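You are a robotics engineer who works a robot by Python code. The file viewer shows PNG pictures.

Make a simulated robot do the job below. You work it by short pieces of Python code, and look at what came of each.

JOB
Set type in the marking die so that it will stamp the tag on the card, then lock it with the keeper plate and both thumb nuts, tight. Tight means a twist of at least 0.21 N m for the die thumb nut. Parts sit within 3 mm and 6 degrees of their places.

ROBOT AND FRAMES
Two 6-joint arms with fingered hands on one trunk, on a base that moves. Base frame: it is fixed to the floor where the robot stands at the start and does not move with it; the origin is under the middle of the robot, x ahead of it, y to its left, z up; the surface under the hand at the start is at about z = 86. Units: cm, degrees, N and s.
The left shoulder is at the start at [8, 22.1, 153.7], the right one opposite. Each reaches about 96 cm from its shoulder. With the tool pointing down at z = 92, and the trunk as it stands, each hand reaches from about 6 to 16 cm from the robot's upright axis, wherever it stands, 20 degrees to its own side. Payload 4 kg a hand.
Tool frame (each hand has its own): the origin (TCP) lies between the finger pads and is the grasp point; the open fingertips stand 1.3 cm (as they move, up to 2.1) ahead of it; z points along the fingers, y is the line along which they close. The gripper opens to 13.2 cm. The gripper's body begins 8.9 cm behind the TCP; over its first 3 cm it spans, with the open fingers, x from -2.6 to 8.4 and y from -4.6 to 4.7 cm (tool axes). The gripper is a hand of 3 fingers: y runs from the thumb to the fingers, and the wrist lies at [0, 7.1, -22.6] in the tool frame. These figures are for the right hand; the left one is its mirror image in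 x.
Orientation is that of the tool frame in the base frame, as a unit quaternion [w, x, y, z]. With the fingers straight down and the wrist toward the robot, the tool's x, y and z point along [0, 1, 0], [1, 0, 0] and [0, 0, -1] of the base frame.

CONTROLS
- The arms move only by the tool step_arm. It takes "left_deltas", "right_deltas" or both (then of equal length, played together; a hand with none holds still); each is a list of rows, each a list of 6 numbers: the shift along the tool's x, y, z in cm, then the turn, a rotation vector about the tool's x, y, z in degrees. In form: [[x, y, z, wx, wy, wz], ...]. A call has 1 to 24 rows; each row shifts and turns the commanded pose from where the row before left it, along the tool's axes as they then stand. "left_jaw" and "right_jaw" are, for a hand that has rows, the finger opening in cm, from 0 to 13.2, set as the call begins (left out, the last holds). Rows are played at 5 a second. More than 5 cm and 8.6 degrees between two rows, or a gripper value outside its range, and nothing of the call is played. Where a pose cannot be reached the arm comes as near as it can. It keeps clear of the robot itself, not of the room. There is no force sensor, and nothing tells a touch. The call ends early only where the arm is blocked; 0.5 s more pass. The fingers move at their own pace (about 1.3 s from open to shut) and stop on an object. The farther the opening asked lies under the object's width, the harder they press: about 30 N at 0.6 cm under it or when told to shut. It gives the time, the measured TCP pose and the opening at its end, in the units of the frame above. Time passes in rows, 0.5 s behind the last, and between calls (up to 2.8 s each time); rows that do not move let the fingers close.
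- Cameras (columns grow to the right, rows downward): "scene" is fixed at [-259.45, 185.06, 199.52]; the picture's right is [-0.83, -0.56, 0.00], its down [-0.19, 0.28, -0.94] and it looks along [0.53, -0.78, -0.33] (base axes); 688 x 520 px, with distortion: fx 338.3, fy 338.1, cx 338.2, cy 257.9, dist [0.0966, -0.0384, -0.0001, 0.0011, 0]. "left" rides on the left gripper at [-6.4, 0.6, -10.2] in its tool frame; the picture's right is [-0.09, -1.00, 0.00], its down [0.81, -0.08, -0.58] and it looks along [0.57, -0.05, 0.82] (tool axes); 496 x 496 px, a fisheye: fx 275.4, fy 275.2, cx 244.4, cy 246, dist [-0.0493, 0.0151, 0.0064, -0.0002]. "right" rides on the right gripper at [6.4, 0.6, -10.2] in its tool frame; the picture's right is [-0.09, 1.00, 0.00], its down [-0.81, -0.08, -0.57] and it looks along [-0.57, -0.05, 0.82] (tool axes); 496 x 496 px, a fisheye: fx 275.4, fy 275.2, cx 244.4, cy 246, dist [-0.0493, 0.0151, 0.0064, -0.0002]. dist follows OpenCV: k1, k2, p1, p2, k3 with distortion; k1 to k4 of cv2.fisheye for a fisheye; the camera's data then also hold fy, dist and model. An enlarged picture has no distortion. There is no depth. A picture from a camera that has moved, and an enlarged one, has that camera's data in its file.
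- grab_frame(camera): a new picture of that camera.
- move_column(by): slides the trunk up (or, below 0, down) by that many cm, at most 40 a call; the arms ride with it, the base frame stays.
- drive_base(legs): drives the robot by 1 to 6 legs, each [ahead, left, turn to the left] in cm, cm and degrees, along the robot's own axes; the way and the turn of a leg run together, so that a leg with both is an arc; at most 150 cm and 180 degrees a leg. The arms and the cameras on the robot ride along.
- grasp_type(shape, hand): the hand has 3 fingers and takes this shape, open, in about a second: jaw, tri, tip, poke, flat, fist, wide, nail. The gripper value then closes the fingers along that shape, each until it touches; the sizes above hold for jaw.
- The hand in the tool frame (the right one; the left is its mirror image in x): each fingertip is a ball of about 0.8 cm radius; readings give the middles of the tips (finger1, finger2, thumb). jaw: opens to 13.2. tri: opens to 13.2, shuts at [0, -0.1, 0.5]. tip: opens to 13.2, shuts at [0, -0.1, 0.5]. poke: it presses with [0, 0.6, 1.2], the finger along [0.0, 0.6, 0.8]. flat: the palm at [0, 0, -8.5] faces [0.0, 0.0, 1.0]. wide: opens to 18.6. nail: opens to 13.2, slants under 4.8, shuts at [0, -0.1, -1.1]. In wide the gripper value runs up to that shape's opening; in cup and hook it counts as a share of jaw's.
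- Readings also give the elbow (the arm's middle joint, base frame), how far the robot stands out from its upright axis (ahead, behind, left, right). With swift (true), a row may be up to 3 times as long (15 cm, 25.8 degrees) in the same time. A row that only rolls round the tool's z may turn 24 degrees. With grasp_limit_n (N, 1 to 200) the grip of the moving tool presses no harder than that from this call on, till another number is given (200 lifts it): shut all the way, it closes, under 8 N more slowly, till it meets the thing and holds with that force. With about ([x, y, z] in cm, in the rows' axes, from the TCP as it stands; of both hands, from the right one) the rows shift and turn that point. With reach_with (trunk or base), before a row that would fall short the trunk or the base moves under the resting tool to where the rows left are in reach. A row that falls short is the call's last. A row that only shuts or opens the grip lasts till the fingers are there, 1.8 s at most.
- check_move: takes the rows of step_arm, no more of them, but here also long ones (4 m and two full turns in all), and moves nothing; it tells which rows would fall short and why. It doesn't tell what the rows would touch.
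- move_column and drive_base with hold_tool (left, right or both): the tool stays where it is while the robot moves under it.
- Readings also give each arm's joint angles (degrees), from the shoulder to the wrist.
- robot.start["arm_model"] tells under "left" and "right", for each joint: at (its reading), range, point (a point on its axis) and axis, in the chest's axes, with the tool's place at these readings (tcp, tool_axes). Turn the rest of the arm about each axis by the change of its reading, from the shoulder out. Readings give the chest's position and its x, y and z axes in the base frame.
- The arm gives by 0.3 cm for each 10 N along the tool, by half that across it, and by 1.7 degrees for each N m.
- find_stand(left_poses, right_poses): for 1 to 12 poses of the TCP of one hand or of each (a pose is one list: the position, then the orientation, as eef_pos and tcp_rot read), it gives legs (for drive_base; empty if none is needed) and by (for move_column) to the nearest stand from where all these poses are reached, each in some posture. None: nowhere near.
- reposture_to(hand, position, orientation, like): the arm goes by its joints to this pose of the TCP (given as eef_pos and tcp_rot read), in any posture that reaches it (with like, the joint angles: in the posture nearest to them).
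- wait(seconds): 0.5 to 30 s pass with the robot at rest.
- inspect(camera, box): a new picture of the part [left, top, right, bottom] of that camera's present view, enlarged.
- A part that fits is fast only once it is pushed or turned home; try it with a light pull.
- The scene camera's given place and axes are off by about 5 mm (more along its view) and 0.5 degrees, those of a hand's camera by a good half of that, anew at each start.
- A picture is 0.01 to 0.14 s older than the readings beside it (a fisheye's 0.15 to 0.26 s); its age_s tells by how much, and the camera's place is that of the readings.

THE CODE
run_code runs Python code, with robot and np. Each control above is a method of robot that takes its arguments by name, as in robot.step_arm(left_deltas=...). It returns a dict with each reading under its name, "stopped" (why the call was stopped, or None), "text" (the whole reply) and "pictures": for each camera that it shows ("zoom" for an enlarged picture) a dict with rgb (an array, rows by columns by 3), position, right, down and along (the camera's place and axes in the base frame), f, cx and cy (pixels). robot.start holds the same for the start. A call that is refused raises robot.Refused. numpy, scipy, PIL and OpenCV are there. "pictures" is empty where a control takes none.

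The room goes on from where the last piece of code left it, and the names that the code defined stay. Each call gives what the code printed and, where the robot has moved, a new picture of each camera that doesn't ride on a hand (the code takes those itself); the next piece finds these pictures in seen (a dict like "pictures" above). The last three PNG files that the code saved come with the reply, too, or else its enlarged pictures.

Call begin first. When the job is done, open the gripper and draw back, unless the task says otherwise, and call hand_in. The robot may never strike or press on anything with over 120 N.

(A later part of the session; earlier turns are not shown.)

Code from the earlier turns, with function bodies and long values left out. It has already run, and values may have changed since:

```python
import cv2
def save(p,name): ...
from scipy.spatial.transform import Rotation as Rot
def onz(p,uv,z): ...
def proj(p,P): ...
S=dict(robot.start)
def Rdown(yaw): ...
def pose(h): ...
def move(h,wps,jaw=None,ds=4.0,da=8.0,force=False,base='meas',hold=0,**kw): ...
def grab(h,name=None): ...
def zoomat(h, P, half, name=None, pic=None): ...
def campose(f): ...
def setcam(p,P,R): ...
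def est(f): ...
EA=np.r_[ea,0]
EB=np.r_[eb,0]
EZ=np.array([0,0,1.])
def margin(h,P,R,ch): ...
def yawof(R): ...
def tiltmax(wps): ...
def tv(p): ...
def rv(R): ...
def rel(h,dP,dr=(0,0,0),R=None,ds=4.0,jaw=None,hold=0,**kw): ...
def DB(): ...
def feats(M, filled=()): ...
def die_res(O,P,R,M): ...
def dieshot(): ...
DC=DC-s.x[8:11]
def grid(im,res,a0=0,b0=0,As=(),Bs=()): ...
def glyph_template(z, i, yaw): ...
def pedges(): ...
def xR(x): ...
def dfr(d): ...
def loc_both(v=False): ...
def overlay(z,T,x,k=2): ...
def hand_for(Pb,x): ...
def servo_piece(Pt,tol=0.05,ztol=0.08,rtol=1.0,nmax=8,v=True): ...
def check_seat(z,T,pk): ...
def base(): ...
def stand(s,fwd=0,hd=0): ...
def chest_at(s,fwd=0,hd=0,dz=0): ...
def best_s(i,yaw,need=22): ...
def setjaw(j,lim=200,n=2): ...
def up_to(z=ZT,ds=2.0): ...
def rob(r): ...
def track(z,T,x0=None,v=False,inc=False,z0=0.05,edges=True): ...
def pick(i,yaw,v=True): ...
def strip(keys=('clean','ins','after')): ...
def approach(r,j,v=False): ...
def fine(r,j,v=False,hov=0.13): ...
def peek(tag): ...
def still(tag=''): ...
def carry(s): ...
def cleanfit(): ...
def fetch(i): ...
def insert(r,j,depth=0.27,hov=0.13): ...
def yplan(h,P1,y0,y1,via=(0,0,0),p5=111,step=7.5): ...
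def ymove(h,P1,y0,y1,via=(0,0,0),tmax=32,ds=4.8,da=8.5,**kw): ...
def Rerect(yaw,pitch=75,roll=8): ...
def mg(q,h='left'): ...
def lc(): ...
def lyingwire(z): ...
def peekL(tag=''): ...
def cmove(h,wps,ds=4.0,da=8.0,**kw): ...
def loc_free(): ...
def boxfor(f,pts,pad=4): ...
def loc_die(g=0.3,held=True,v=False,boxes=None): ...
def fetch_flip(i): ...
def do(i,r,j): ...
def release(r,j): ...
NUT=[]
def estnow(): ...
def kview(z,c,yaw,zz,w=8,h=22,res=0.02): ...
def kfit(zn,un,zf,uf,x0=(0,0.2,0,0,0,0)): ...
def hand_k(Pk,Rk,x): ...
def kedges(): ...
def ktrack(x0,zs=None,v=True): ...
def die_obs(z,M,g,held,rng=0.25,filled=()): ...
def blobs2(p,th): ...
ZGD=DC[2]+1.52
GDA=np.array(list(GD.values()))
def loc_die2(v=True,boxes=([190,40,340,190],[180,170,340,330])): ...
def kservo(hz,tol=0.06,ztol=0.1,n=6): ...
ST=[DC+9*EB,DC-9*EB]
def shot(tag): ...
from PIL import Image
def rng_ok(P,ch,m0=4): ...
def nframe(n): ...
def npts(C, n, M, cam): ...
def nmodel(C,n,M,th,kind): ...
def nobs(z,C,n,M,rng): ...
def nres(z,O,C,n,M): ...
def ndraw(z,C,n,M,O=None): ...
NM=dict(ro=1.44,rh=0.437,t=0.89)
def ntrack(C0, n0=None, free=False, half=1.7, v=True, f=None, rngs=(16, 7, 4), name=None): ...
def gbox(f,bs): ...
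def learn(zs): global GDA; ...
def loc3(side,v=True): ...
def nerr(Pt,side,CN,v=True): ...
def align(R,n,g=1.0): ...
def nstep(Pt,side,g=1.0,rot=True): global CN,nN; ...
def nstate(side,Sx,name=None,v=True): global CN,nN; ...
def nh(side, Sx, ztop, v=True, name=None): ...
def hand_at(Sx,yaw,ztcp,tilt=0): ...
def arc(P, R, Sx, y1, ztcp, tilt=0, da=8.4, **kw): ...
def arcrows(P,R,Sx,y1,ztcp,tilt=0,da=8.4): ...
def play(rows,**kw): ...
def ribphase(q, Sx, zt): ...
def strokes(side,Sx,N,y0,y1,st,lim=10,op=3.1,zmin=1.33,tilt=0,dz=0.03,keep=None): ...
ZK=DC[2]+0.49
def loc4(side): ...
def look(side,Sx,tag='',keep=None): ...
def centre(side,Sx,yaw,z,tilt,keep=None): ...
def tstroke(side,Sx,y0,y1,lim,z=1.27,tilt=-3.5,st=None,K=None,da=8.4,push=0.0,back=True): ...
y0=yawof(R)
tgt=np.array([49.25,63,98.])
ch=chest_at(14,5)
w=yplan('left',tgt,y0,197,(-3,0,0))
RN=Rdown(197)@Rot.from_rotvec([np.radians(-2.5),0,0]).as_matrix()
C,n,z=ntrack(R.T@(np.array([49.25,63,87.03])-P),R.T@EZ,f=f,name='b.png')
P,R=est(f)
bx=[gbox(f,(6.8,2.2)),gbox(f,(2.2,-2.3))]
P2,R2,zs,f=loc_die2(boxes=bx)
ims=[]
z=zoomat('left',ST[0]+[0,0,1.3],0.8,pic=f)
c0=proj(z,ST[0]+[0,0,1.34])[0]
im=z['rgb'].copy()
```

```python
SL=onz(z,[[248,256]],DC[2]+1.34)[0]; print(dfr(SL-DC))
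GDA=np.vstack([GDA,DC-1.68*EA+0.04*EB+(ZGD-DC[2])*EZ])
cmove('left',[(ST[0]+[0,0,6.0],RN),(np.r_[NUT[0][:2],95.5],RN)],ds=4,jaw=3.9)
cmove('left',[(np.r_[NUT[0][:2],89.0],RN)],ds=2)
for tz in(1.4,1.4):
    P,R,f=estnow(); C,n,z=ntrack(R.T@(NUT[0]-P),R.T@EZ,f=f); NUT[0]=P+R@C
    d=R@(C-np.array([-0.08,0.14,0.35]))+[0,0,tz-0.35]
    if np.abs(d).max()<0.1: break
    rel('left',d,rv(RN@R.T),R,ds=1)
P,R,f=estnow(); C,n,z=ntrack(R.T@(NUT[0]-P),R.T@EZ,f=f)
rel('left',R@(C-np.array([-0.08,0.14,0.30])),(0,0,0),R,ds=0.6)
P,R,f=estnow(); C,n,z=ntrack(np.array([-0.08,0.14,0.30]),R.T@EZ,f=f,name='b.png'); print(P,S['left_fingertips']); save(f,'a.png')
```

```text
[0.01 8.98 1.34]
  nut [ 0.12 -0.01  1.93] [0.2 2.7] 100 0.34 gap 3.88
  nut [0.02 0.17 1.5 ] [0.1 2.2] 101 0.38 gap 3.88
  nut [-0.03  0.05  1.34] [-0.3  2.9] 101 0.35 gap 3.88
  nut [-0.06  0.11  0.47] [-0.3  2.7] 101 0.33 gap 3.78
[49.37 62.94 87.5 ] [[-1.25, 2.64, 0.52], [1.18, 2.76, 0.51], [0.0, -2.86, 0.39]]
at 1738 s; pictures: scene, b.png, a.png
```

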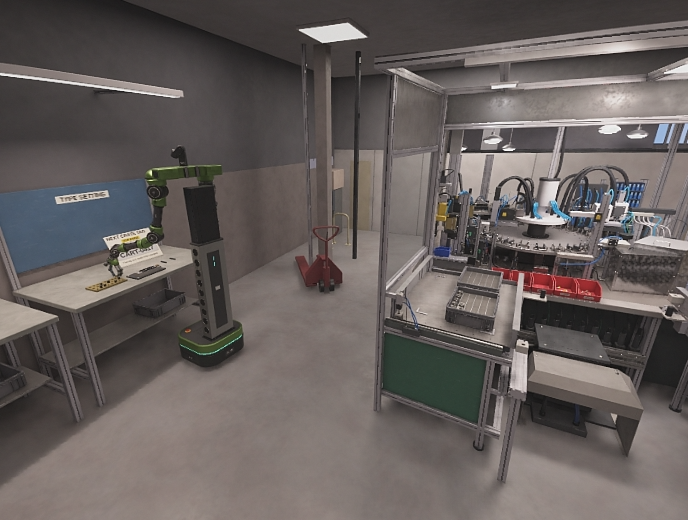

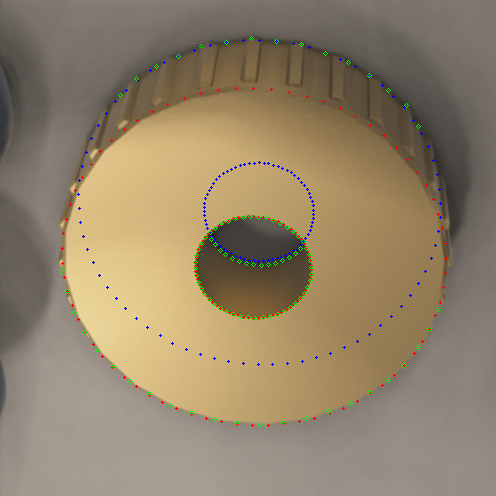

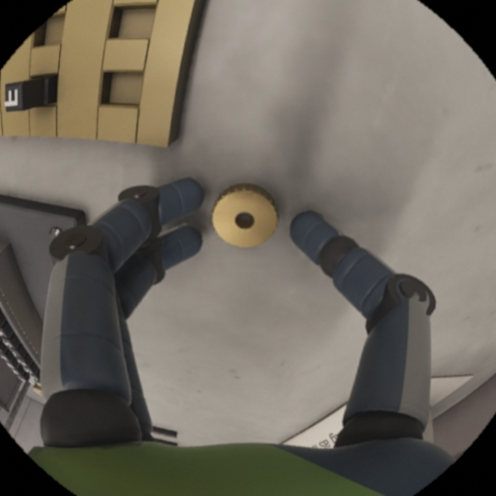

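```python
RN=Rdown(197)@Rot.from_rotvec([np.radians(-0.8),0,0]).as_matrix()
rel('left',(0,0,0.4),rv(RN@R.T),R,ds=1)
P,R,f=estnow(); C,n,z=ntrack(R.T@(NUT[0]-P),R.T@EZ,f=f)
rel('left',R@(C-np.array([-0.08,0.14,0.28])),(0,0,0),R,ds=0.6)
P,R,f=estnow(); C,n,z=ntrack(np.array([-0.08,0.14,0.33]),R.T@EZ,f=f); print(P,S['left_fingertips'])
if C[2]>0.39:
    rel('left',(0,0,0.28-C[2]),(0,0,0),R,ds=0.6); P,R,f=estnow(); C,n,z=ntrack(np.array([-0.08,0.14,0.33]),R.T@EZ,f=f); print(P,S['left_fingertips'])
setjaw(0,8,4); P,R,f=estnow(); C,n,z=ntrack(C,R.T@EZ,free=True,f=f); print(P,S['left_fingertips'])
rel('left',(0,0,0.9),ds=0.45)
P,R,f=estnow(); C,n,z=ntrack(C,n,free=True,f=f,name='b.png'); print(P,S['left_fingertips']); save(f,'a.png')
```

```text
nut [-0.15  0.13  0.77] [0.3 0.9] 99 0.39 gap 3.89
  nut [-0.01  0.2   0.37] [0.3 0.6] 99 0.41 gap 3.87
[49.44 63.01 87.37] [[-1.25, 2.64, 0.52], [1.18, 2.76, 0.51], [0.03, -2.78, 0.41]]
  nut [0.01 0.08 0.26] [4.1 5.3] 35 0.61 gap 2.27
[49.46 63.06 87.35] [[-1.19, 1.58, 0.51], [1.19, 1.76, 0.57], [0.06, -2.11, 0.23]]
  nut [-0.   -0.02  0.34] [ 1.6 -1.7] 88 0.41 gap 2.23
[49.31 63.09 88.05] [[-1.19, 1.58, 0.51], [1.19, 1.76, 0.57], [0.02, -2.18, 0.41]]
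at 1744 s; pictures: scene, b.png, a.png
```

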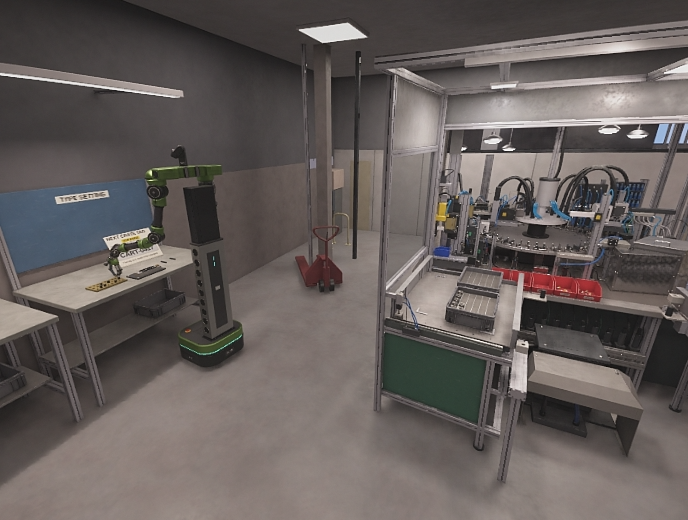

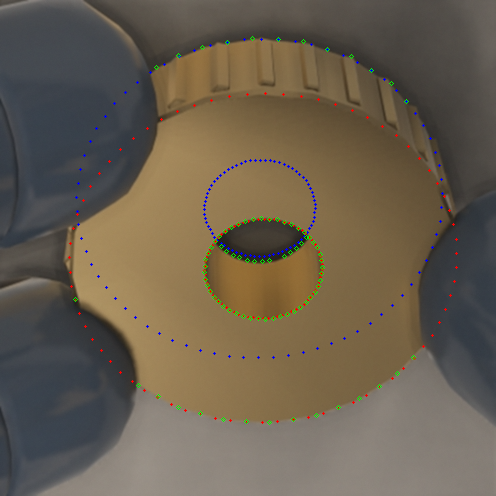

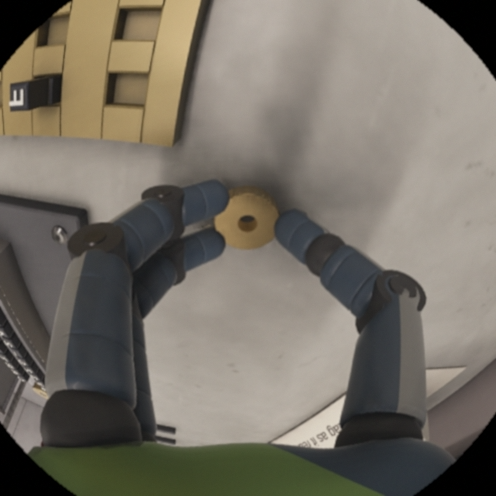

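```python
CN=C.copy(); nN=n.copy()
w=align(R,nN); Rw=Rot.from_rotvec(np.radians(w*0.6)).as_matrix()@R
Pt=SL+[0,0,1.2]-Rw@(CN-nN*NM['t'])
move('left',[(np.r_[P[:2],93.8],R),(np.r_[Pt[:2],93.8],Rw),(Pt,Rw)],ds=3)
d,w,P,R,f=nstep(SL+[0,0,0.3],0)
w=w*0.6 if np.abs(w).max()>1.5 else w*0; dR=Rot.from_rotvec(np.radians(w)).as_matrix(); b=R@(CN-nN*NM['t'])
rel('left',d-(dR@b-b),w,R,ds=1.0)
for k in range(3):
    d,w,P,R,f=nstep(SL+[0,0,0.25],0)
    if np.abs(d[:2]).max()<0.07 and abs(d[2])<0.15 or k==2: break
    u=d*0.75
    if np.linalg.norm(u)<0.06: u[2]+=0.05*np.sign(d[2])
    rel('left',u,(0,0,0),R,ds=0.5)
save(f,'a.png')
if np.abs(d[:2]).max()<0.09 and np.abs(w).max()<4:
    rel('left',d*[0.7,0.7,1]+[0,0,-0.5],(0,0,0),R,ds=0.7)
    P,R,f,z=nstate(0,SL,'b.png'); save(z,'c.png')
```

```text
die2 14 12 0.29 [ 0.01 -0.04 -0.02]
  nut [ 0.   -0.02  0.36] [ 0.4 -1.1] 85 0.46 gap 2.22
   d [ 0.01  0.18 -0.83] tilt [-0.1 -0.7  0. ]
  die2 15 15 0.29 [-0.   -0.05 -0.08]
  nut [-0.   -0.02  0.35] [ 0.9 -1.6] 84 0.45 gap 2.22
   d [-0.15 -0.08 -0.02] tilt [-0.  -0.8  0. ]
  die2 16 15 0.24 [-0.01 -0.06  0.03]
  nut [ 0.   -0.02  0.36] [ 0.9 -1.4] 81 0.45 gap 2.22
   d [-0.01  0.03 -0.02] tilt [-0.  -0.7  0. ]
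  nut [-0.01 -0.    0.34] [ 0.6 -2. ] 84 0.33 gap 2.26
   nut bottom vs stud top [-0.06 -0.01 -0.21] tilt [ 0.5 -1.   0. ] yaw -162.9 tcp [-0.05 -0.01  1.03]
at 1750 s; pictures: scene, a.png, b.png, c.png
```

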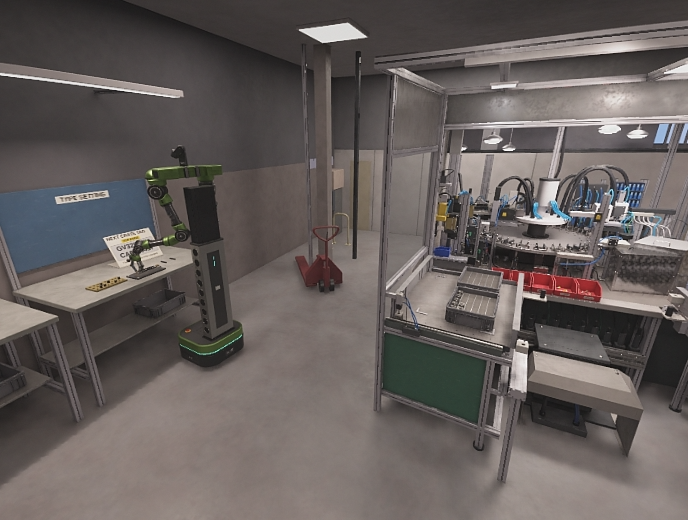

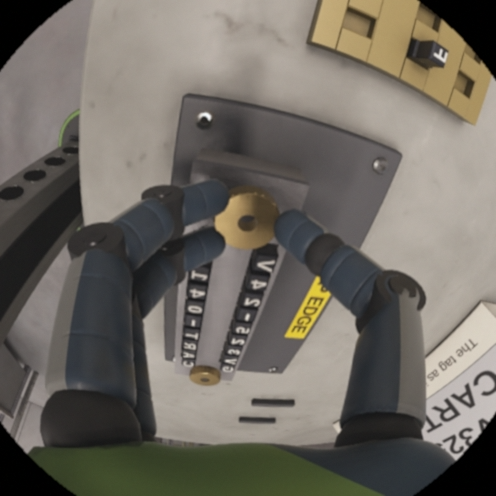

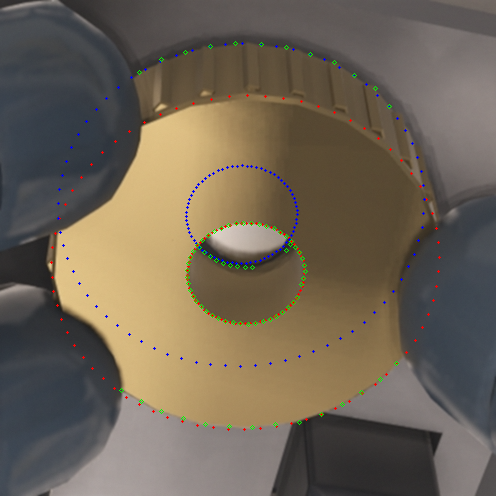

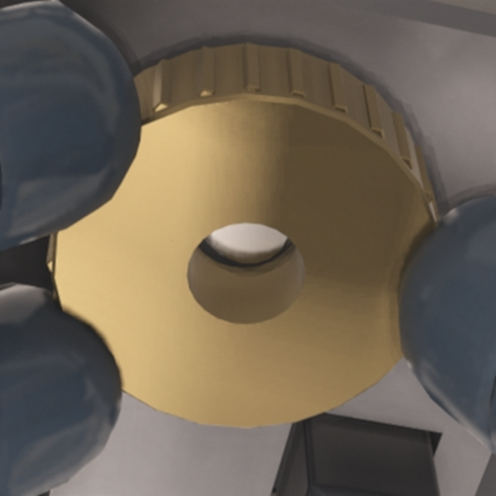

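```python
rel('left',(0,0,-0.12),(0,0,0),R,ds=0.7)
setjaw(3.1,8,3); nN=R.T@EZ
P,R,f,z=nstate(0,SL); save(z,'c.png')
P,R,f,q,zt,zs_=nh(0,SL,SL[2]-0.3+0.89)
if abs(zt-NM['t']-ZK-0.52)<0.12:
    st=strokes(0,SL,4,197,155,(P,R,zt),zmin=1.36,op=3.2,dz=0.02,tilt=-1,lim=10)
    P,R,f,q,zt,zs_=nh(0,SL,st[2]); save(f,'a.png')
    setjaw(3.2,10,2); P,R,f,q,zt,zs_=nh(0,SL,st[2],name='b.png')
```

```text
nut [-0.09 -0.07  0.46] [ 1.5 -1. ] 91 0.52 gap 3.1
   nut bottom vs stud top [-0.01  0.03 -0.33] tilt [-0.7 -0.4  0. ] yaw -162.9 tcp [-0.07 -0.07  1.02]
   nut bottom over keeper 0.49 (size 0.50) off 0.00 yaw -162.9 tcp [-0.07 -0.07  1.87] gap 3.10
39 h 0.48 (0.50) rib 11.5 d [-0.08 -0.09  0.01] 0 gap 2.22
40 h 0.47 (0.48) rib 0.7 d [-0.05 -0.04  0.08] 0 gap 1.87
41 h 0.46 (0.43) rib 14.1 d [0.13 0.1  0.01] 0 gap 1.88
42 h 0.44 (0.44) rib 13.1 d [0.06 0.08 0.06] 1 gap 1.94
   nut bottom over keeper 0.42 (size 0.45) off 0.01 yaw 154.8 tcp [ 0.06 -0.16  1.31] gap 1.93
   nut bottom over keeper 0.41 (size 0.44) off 0.01 yaw 154.8 tcp [ 0.18 -0.12  1.35] gap 3.36
at 1779 s; pictures: scene, c.png, a.png, b.png
```

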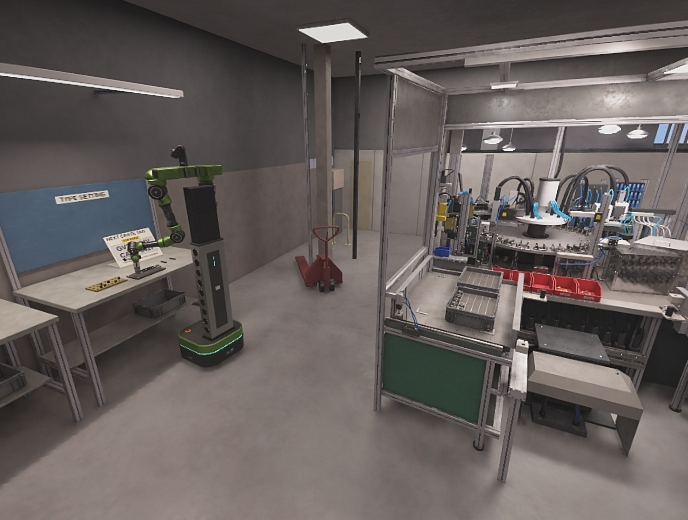

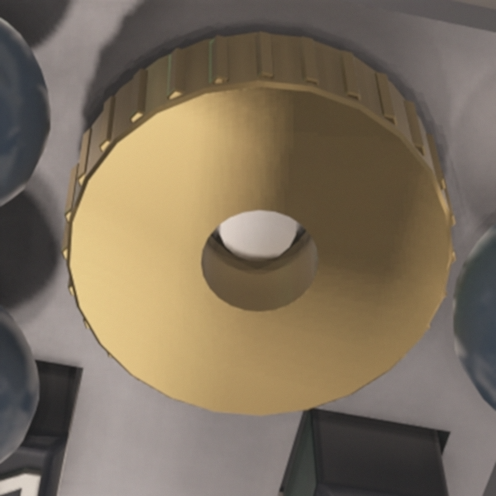

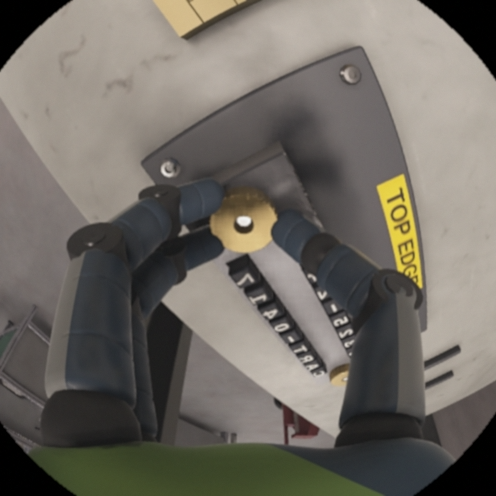

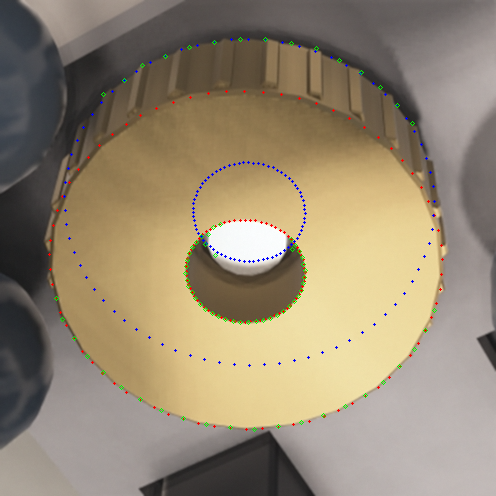

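```python
st=strokes(0,SL,22,197,155,(P,R,zt),zmin=1.38,op=3.2,dz=0.02,tilt=-1,lim=10)
P,R,f,q,zt,zs_=nh(0,SL,st[2]); save(f,'a.png'); save(q,'c.png'); print(S['left_fingertips'])
setjaw(3.2,10,2); P,R,f,q,zt,zs_=nh(0,SL,st[2],name='b.png')
```

```text
43 h 0.43 (0.44) rib 11.2 d [-0.   -0.02 -0.01] 0 gap 2.27
44 h 0.41 (0.42) rib 11.5 d [-0.06  0.08 -0.01] 0 gap 2.05
45 h 0.39 (0.39) rib 14.1 d [ 0.05 -0.09  0.06] 0 gap 2.04
46 h 0.39 (0.39) rib 10.5 d [ 0.07 -0.01  0.03] 0 gap 2.11
47 h 0.37 (0.40) rib 14.7 d [-0.11 -0.06 -0.05] 0 gap 2.05
48 h 0.37 (0.35) rib 0.4 d [-0.03  0.05  0.05] 1 gap 2.01
49 h 0.35 (0.37) rib 6.3 d [ 0.01 -0.06  0.03] 0 gap 2.23
50 h 0.32 (0.31) rib 6.3 d [-0.01 -0.12 -0.02] 0 gap 2.02
51 h 0.31 (0.33) rib 2.6 d [-0.02  0.09  0.02] 0 gap 1.93
52 h 0.32 (0.31) rib 10.8 d [-0.04 -0.08  0.07] 0 gap 2.37
53 h 0.29 (0.29) rib 0.4 d [0.07 0.07 0.07] 1 gap 2.08
54 h 0.28 (0.28) rib 2.8 d [ 0.   -0.01  0.02] 1 gap 2.09
55 h 0.26 (0.24) rib 11.8 d [-0.1  -0.04 -0.02] 0 gap 2.0
56 h 0.26 (0.27) rib 4.2 d [-0.01 -0.09 -0.07] 1 gap 2.11
57 h 0.23 (0.23) rib 9.9 d [0.06 0.06 0.  ] 1 gap 2.08
58 h 0.22 (0.24) rib 2.5 d [-0.1  -0.03 -0.03] 0 gap 2.06
59 h 0.23 (0.22) rib 7.2 d [ 0.07 -0.    0.07] 1 gap 1.97
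60 h 0.20 (0.19) rib 11.5 d [-0.02  0.06 -0.01] 1 gap 1.95
61 h 0.17 (0.16) rib 4.8 d [-0.02 -0.12 -0.03] 0 gap 2.12
62 h 0.16 (0.19) rib 7.3 d [-0.02 -0.01 -0.01] 1 gap 2.03
63 h 0.16 (0.15) rib 4.7 d [0.05 0.   0.04] 0 gap 2.05
64 h 0.13 (0.15) rib 14.1 d [-0.09 -0.09  0.02] 0 gap 2.03
   nut bottom over keeper 0.11 (size 0.11) off 0.01 yaw 154.6 tcp [ 0.12 -0.14  1.27] gap 2.11
[[-1.26, 1.73, 0.64], [1.18, 1.87, 0.5], [-0.03, -1.77, 0.33]]
   nut bottom over keeper 0.10 (size 0.13) off 0.01 yaw 154.8 tcp [ 0.03 -0.2   1.28] gap 3.12
at 1921 s; pictures: scene, a.png, c.png, b.png
```

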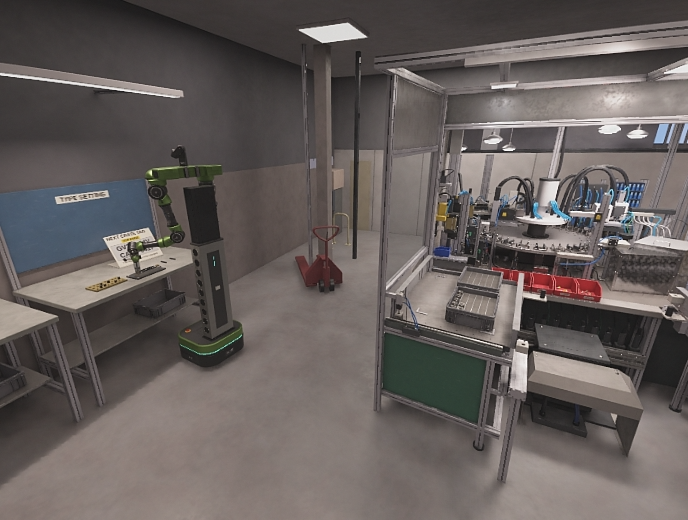

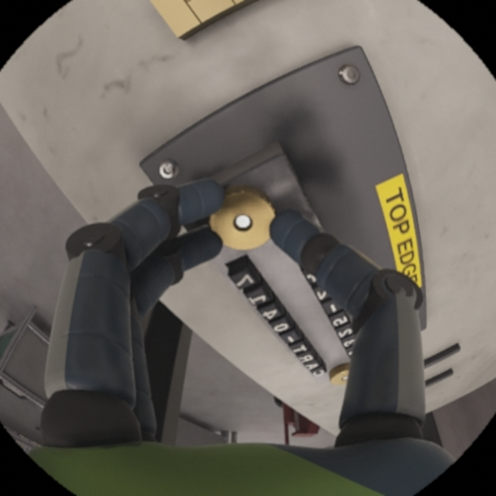

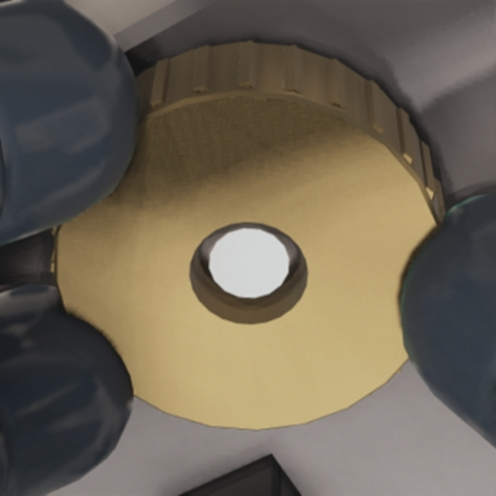

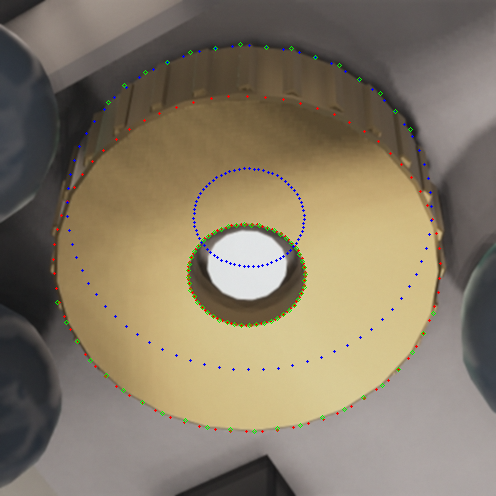

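```python
st=strokes(0,SL,11,197,155,(P,R,zt),zmin=1.35,op=3.2,dz=0.02,tilt=-1,lim=10)
P,R,f,q,zt,zs_=nh(0,SL,st[2]); save(f,'a.png'); save(q,'c.png'); print(S['left_fingertips'])
setjaw(3.2,10,2); P,R,f,q,zt,zs_=nh(0,SL,st[2]); save(q,'b.png')
```

```text
65 h 0.14 (0.11) rib 5.4 d [ 0.03 -0.1   0.06] 0 gap 2.21
66 h 0.12 (0.10) rib 3.1 d [ 0.01  0.08 -0.05] 0 gap 2.21
67 h 0.10 (0.11) rib 8.5 d [-0.06  0.05  0.02] 0 gap 2.19
68 h 0.09 (0.08) rib 14.2 d [ 0.02 -0.11  0.04] 0 gap 2.12
69 h 0.08 (0.08) rib 10.9 d [0.12 0.03 0.02] 1 gap 2.04
70 h 0.07 (0.05) rib 14.7 d [ 0.01  0.06 -0.02] 1 gap 2.15
71 h 0.04 (0.05) rib 4.4 d [ 0.01  0.03 -0.08] 1 gap 2.0
72 h 0.04 (0.02) rib 10.1 d [-0.08 -0.02  0.07] 0 gap 2.22
73 h 0.03 (0.00) rib 9.7 d [-0.04 -0.03 -0.03] 0 gap 1.95
74 h 0.03 (-0.02) rib 3.0 d [ 0.04 -0.08  0.04] 0 gap 2.03
75 h 0.01 (-0.03) rib 12.2 d [ 0.06 -0.02  0.07] 0 gap 2.23
   nut bottom over keeper -0.03 (size -0.02) off 0.00 yaw 155.3 tcp [ 0.09 -0.12  1.31] gap 2.23
[[-1.19, 1.78, 0.47], [1.19, 1.69, 0.49], [0.05, -1.8, 0.24]]
   nut bottom over keeper -0.01 (size -0.03) off 0.01 yaw 155.3 tcp [ 0.07 -0.18  1.3 ] gap 3.24
at 1995 s; pictures: scene, a.png, c.png, b.png
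```

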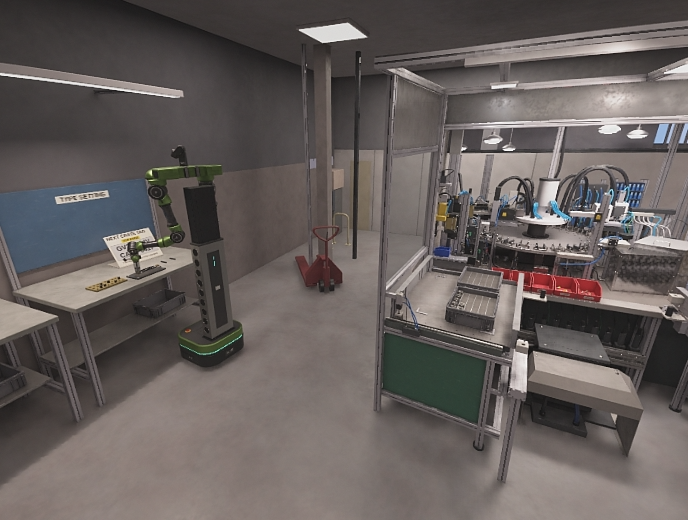

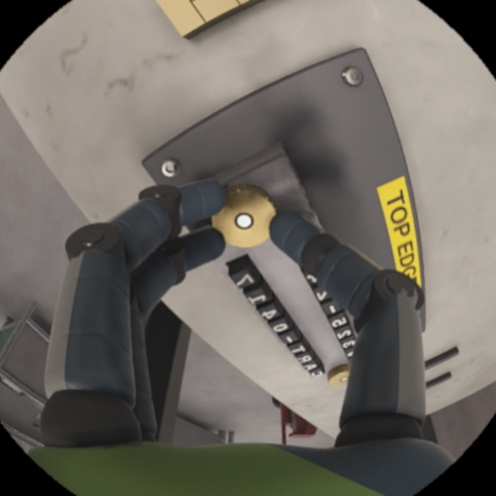

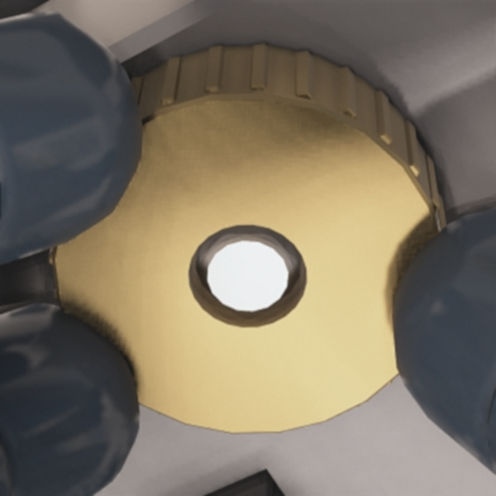

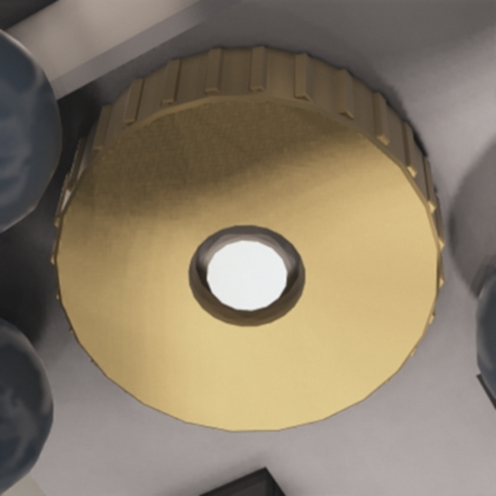

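```python
rel('left',(0,0,0.2),ds=1); P,R,f,q=look(0,SL,'up')
K=[]; st=tstroke(0,SL,196,158.5,18,z=1.28,tilt=-1,st=(P,R),K=K)
Image.fromarray(np.vstack([np.hstack(K[:3]),np.hstack(K[3:6])])).save('a.png')
```

```text
up      yaw 155.04 (read 155.35) rib 7.5 axis-in-tool [-0.05  0.14  0.6 ] h 0.02 gap 3.24 [[-1.2, 2.4, 0.6], [1.2, 2.5, 0.5], [-0.0, -2.5, 0.4]]
open    yaw -163.88 (read -163.90) rib 11.8 axis-in-tool [-0.18  0.14  0.56] h -0.06 gap 3.35 [[-1.2, 2.4, 0.6], [1.2, 2.5, 0.5], [-0.0, -2.6, 0.4]]
open    yaw -163.93 (read -163.99) rib 11.5 axis-in-tool [-0.13  0.05  0.6 ] h -0.06 gap 3.35 [[-1.2, 2.4, 0.6], [1.2, 2.5, 0.5], [-0.0, -2.6, 0.4]]
down    yaw -163.89 (read -163.99) rib 12.0 axis-in-tool [-0.12  0.14  0.44] h -0.05 gap 3.35 [[-1.2, 2.4, 0.6], [1.2, 2.5, 0.5], [-0.0, -2.6, 0.4]]
grip    yaw -163.94 (read -163.99) rib 12.9 axis-in-tool [-0.11  0.14  0.51] h -0.05 gap 1.92 [[-1.2, 1.9, 0.5], [1.2, 1.7, 0.5], [-0.1, -1.9, 0.4]]
   at end: read 158.49 pic 158.39
hold    yaw 158.05 (read 158.40) rib 11.9 axis-in-tool [0.01 0.16 0.62] h -0.00 gap 1.96 [[-1.2, 1.8, 0.5], [1.3, 1.6, 0.6], [0.0, -1.8, 0.4]]
hold2   yaw 158.07 (read 158.40) rib 11.6 axis-in-tool [0.01 0.16 0.62] h 0.01 gap 1.96 [[-1.2, 1.8, 0.5], [1.3, 1.6, 0.6], [0.0, -1.8, 0.4]]
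release yaw 158.32 (read 158.40) rib 11.1 axis-in-tool [-0.07  0.11  0.44] h -0.04 gap 3.39 [[-1.1, 2.5, 0.5], [1.2, 2.5, 0.6], [-0.0, -2.6, 0.5]]
up      yaw 158.29 (read 158.40) rib 10.7 axis-in-tool [0.02 0.06 0.59] h -0.04 gap 3.39 [[-1.1, 2.5, 0.5], [1.2, 2.5, 0.6], [-0.0, -2.6, 0.5]]
back    yaw -163.71 (read -163.74) rib 4.0 axis-in-tool [-0.13  0.12  0.53] h -0.05 gap 3.39 [[-1.1, 2.5, 0.5], [1.2, 2.5, 0.6], [-0.0, -2.6, 0.5]]
at 2010 s; pictures: scene, a.png
```

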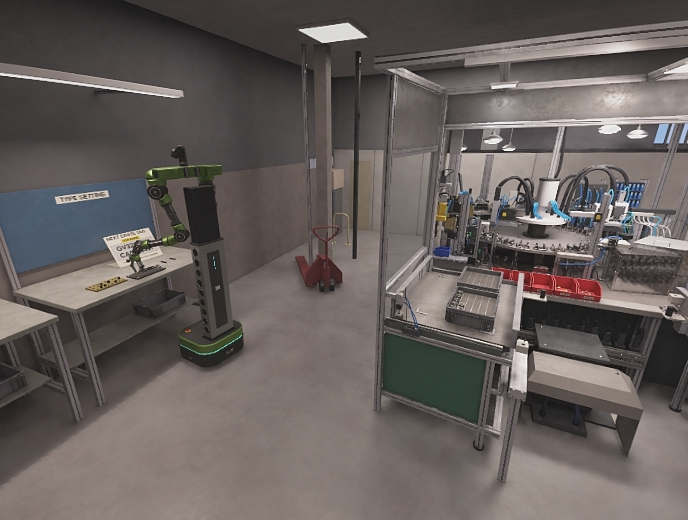

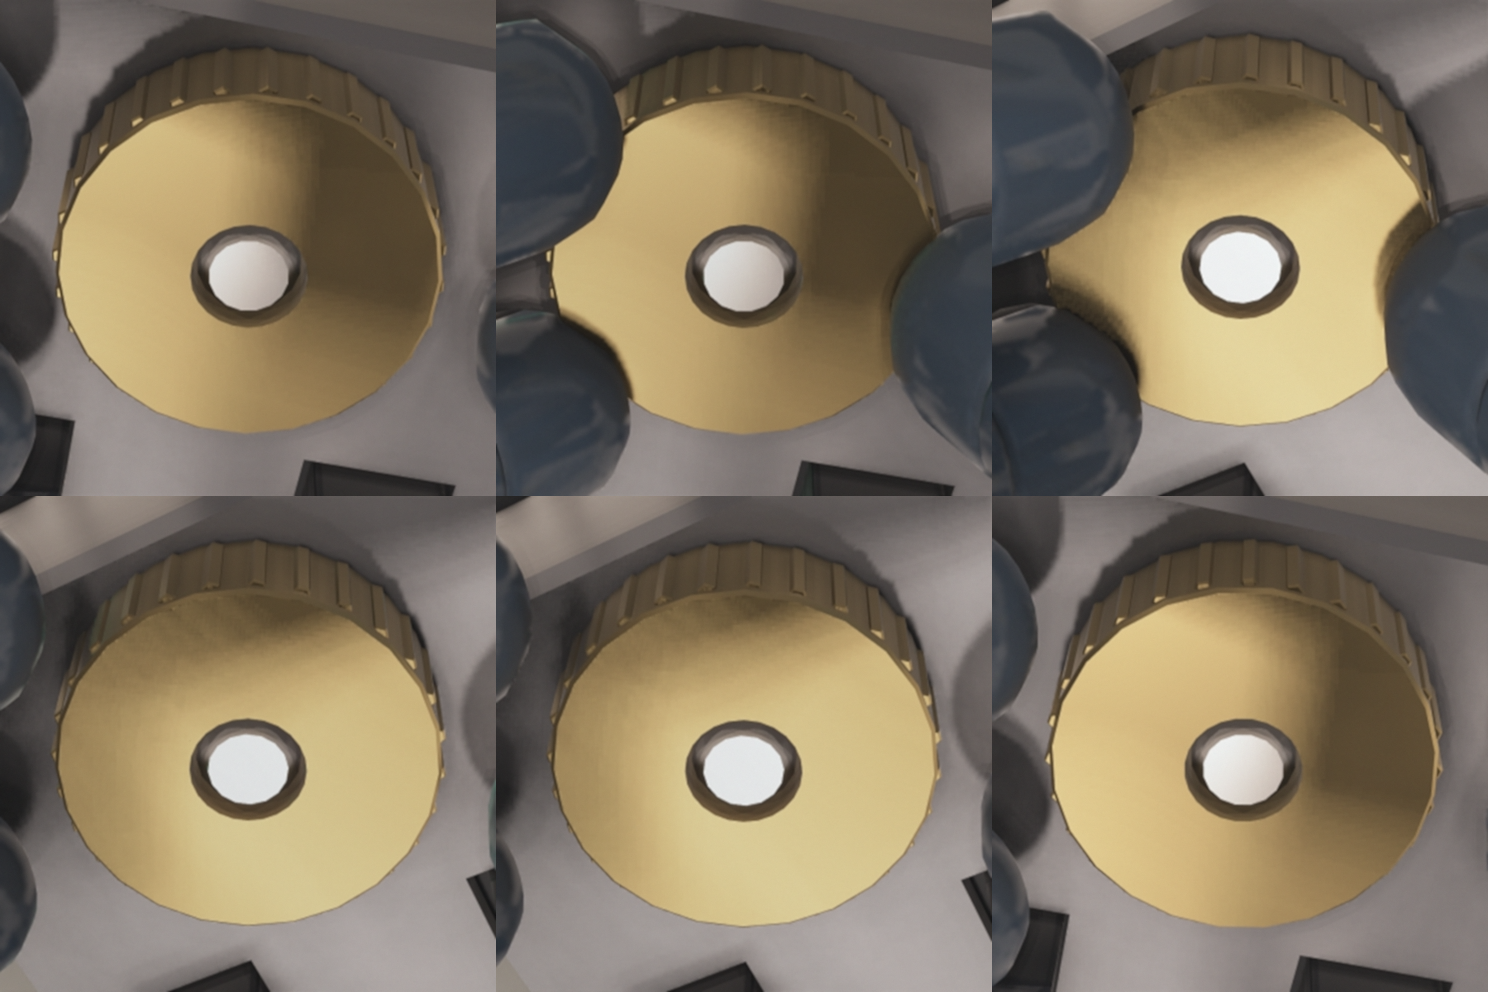

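```python
import io,contextlib
def tst(side,Sx,y0,y1,lim,st,z=1.28,tilt=-1,K=None):
    P,R=st; buf=io.StringIO()
    with contextlib.redirect_stdout(buf):
        rows,P,R=arcrows(P,R,Sx,y0,ZK+1.5,tilt); play(rows,left_jaw=3.3,grasp_limit_n=30)
        P,R,f,q=centre(side,Sx,y0,ZK+1.5,tilt,K); l0=buf.getvalue().splitlines()[-1]
        Pt,_=hand_at(Sx,y0,ZK+z,tilt); rel('left',(Pt-P)*[0.5,0.5,1],(0,0,0),R,ds=1)
        P,R,f,q=look(side,Sx,'down'); ya=yawof(pose('left')[1])
        setjaw(0,lim,2); look(side,Sx,'grip',K)
        rows,P2,R2=arcrows(P,R,Sx,y1,ZK+z,tilt); play(rows)
        Ph,Rh,f,q=look(side,Sx,'hold',K); lh=buf.getvalue().splitlines()[-1]; yh=(yawof(pose('left')[1])+yawof(campose(f)[1]))/2; yh2=yawof(pose('left')[1])
        setjaw(3.3,30,2); P,R,f,q=look(side,Sx,'release'); yr=yawof(pose('left')[1]); vis=yawof(Rh)-yawof(R)
        rel('left',(0,0,ZK+1.5-P[2]),ds=1); P,R,f,q=look(side,Sx,'up')
        rows,P,R=arcrows(P,R,Sx,y0,ZK+1.5,tilt); play(rows); P,R,f,q=look(side,Sx,'back',K); l1=buf.getvalue().splitlines()[-1]
    r0=float(l0.split('rib')[1].split()[0]); r1=float(l1.split('rib')[1].split()[0])
    print('stroke %.1f at %d N: ribs %.1f -> %.1f (change %.1f mod 15) spring-back read %.2f vis %.2f |'%(y0-y1,lim,r0,r1,(r0-r1)%15,yh2-yr,vis),lh.split('axis-in-tool')[1])
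    return (P,R),yh2-yr,(r0-r1)%15
for k in range(5):
    K=[]; st,sb,ch_=tst(0,SL,196,158.5,18,st,K=K)
    if sb>0.25 or abs(ch_-7.5)>3.5: break
Image.fromarray(np.vstack([np.hstack(K[:2]),np.hstack(K[2:4])])).save('a.png')
```

```text
stroke 37.5 at 18 N: ribs 3.7 -> 2.3 (change 1.4 mod 15) spring-back read -0.10 vis -0.26 |  [0.08 0.15 0.72] h 0.03 gap 1.95 [[-1.2, 1.6, 0.5], [1.2, 1.7, 0.5], [-0.0, -1.7, 0.3]]
at 2021 s; pictures: scene, a.png
```

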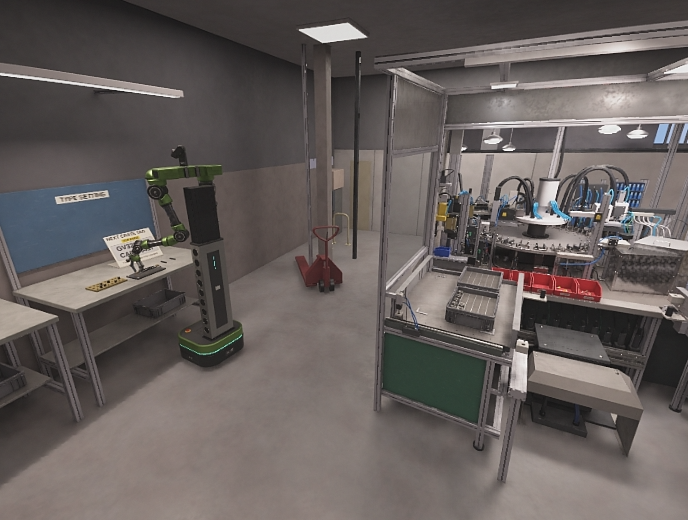

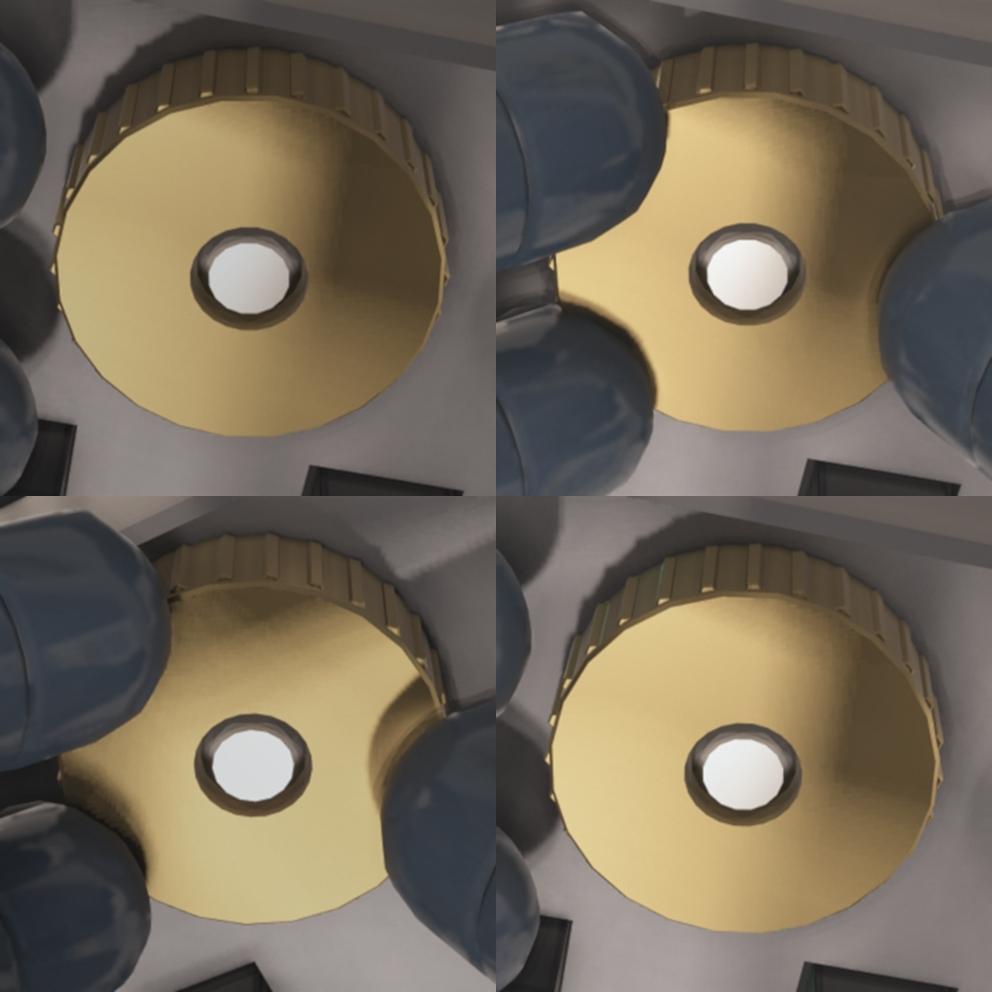

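```python
for k in range(3):
    K=[]; st,sb,ch_=tst(0,SL,192,182,25,st,z=1.22,K=K)
Image.fromarray(np.vstack([np.hstack(K[:2]),np.hstack(K[2:4])])).save('a.png')
```

```text
stroke 10.0 at 25 N: ribs 1.6 -> 7.8 (change 8.8 mod 15) spring-back read 0.24 vis 0.32 |  [-0.13 -0.05  0.45] h 0.00 gap 1.76 [[-1.2, 1.3, 0.6], [1.2, 1.0, 0.6], [-0.0, -1.4, -0.2]]
stroke 10.0 at 25 N: ribs 6.7 -> 14.5 (change 7.2 mod 15) spring-back read 0.32 vis 0.35 |  [-0.    0.14  0.72] h -0.01 gap 1.50 [[-1.2, 1.5, 0.5], [1.2, 1.5, 0.4], [-0.0, -1.0, 0.2]]
stroke 10.0 at 25 N: ribs 14.3 -> 10.8 (change 3.5 mod 15) spring-back read 0.49 vis 0.44 |  [0.02 0.23 0.6 ] h -0.04 gap 1.54 [[-1.2, 1.5, 0.6], [1.2, 1.5, 0.6], [0.0, -1.1, 0.1]]
at 2053 s; pictures: scene, a.png
```

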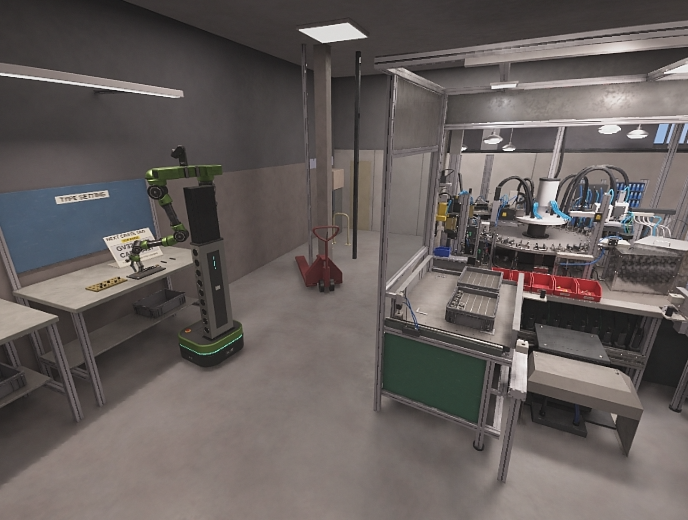

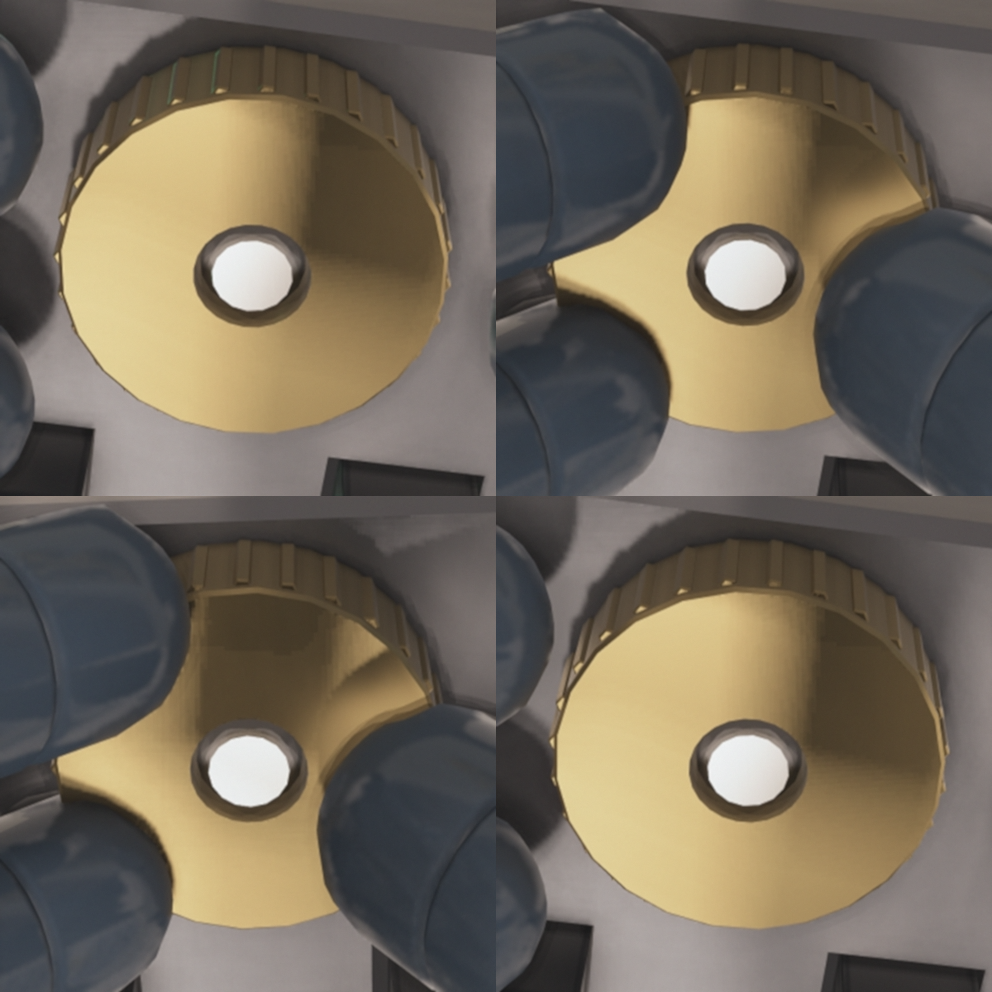

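```python
K=[]; st,sb,ch_=tst(0,SL,192,170,30,st,z=1.2,K=K)
Image.fromarray(np.vstack([np.hstack(K[:2]),np.hstack(K[2:4])])).save('a.png')
```

```text
stroke 22.0 at 30 N: ribs 10.1 -> 2.4 (change 7.7 mod 15) spring-back read 1.06 vis 0.77 |  [-0.09 -0.05  0.44] h -0.01 gap 1.60 [[-1.2, 1.3, 0.6], [1.1, 1.2, 0.5], [-0.0, -1.4, 0.0]]
at 2067 s; pictures: scene, a.png
```

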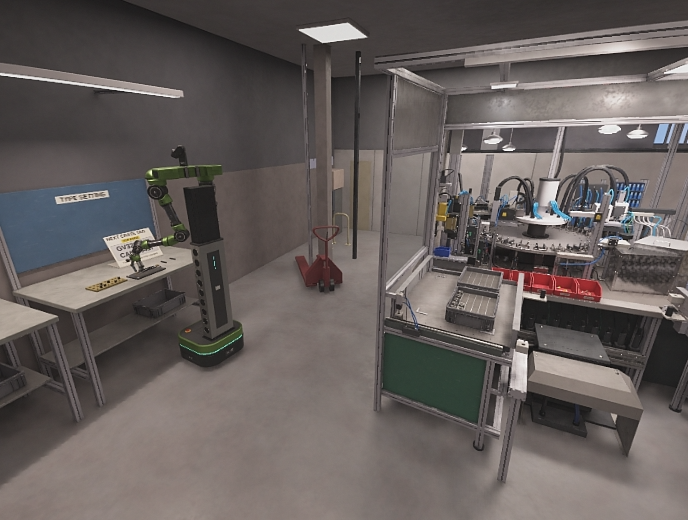

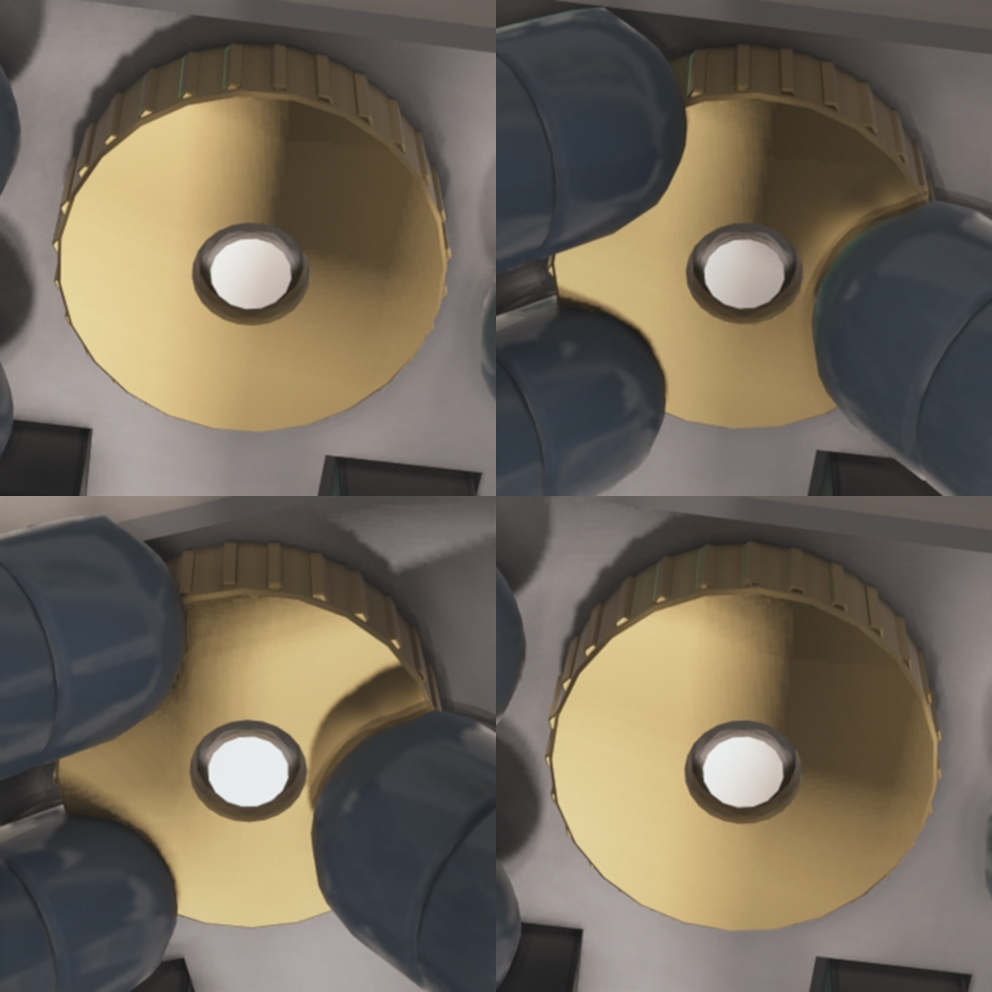

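```python
K=[]; st,sb,ch_=tst(0,SL,192,186,30,st,z=1.2,K=K)
Image.fromarray(np.vstack([np.hstack(K[:2]),np.hstack(K[2:4])])).save('a.png')
ch=chest_at(0,0); print([round(float(margin('left',ST[1]+[0,0,1.8],Rdown(y),ch)[0]),1) for y in(195,190,184)])
```

```text
stroke 6.0 at 30 N: ribs 2.2 -> 11.7 (change 5.5 mod 15) spring-back read 0.57 vis 0.60 |  [0.02 0.09 0.49] h -0.03 gap 1.97 [[-1.2, 1.5, 0.4], [1.3, 1.4, 0.5], [-0.0, -1.3, 0.1]]
[13.5, 22.0, 31.3]
at 2079 s; pictures: scene, a.png
```

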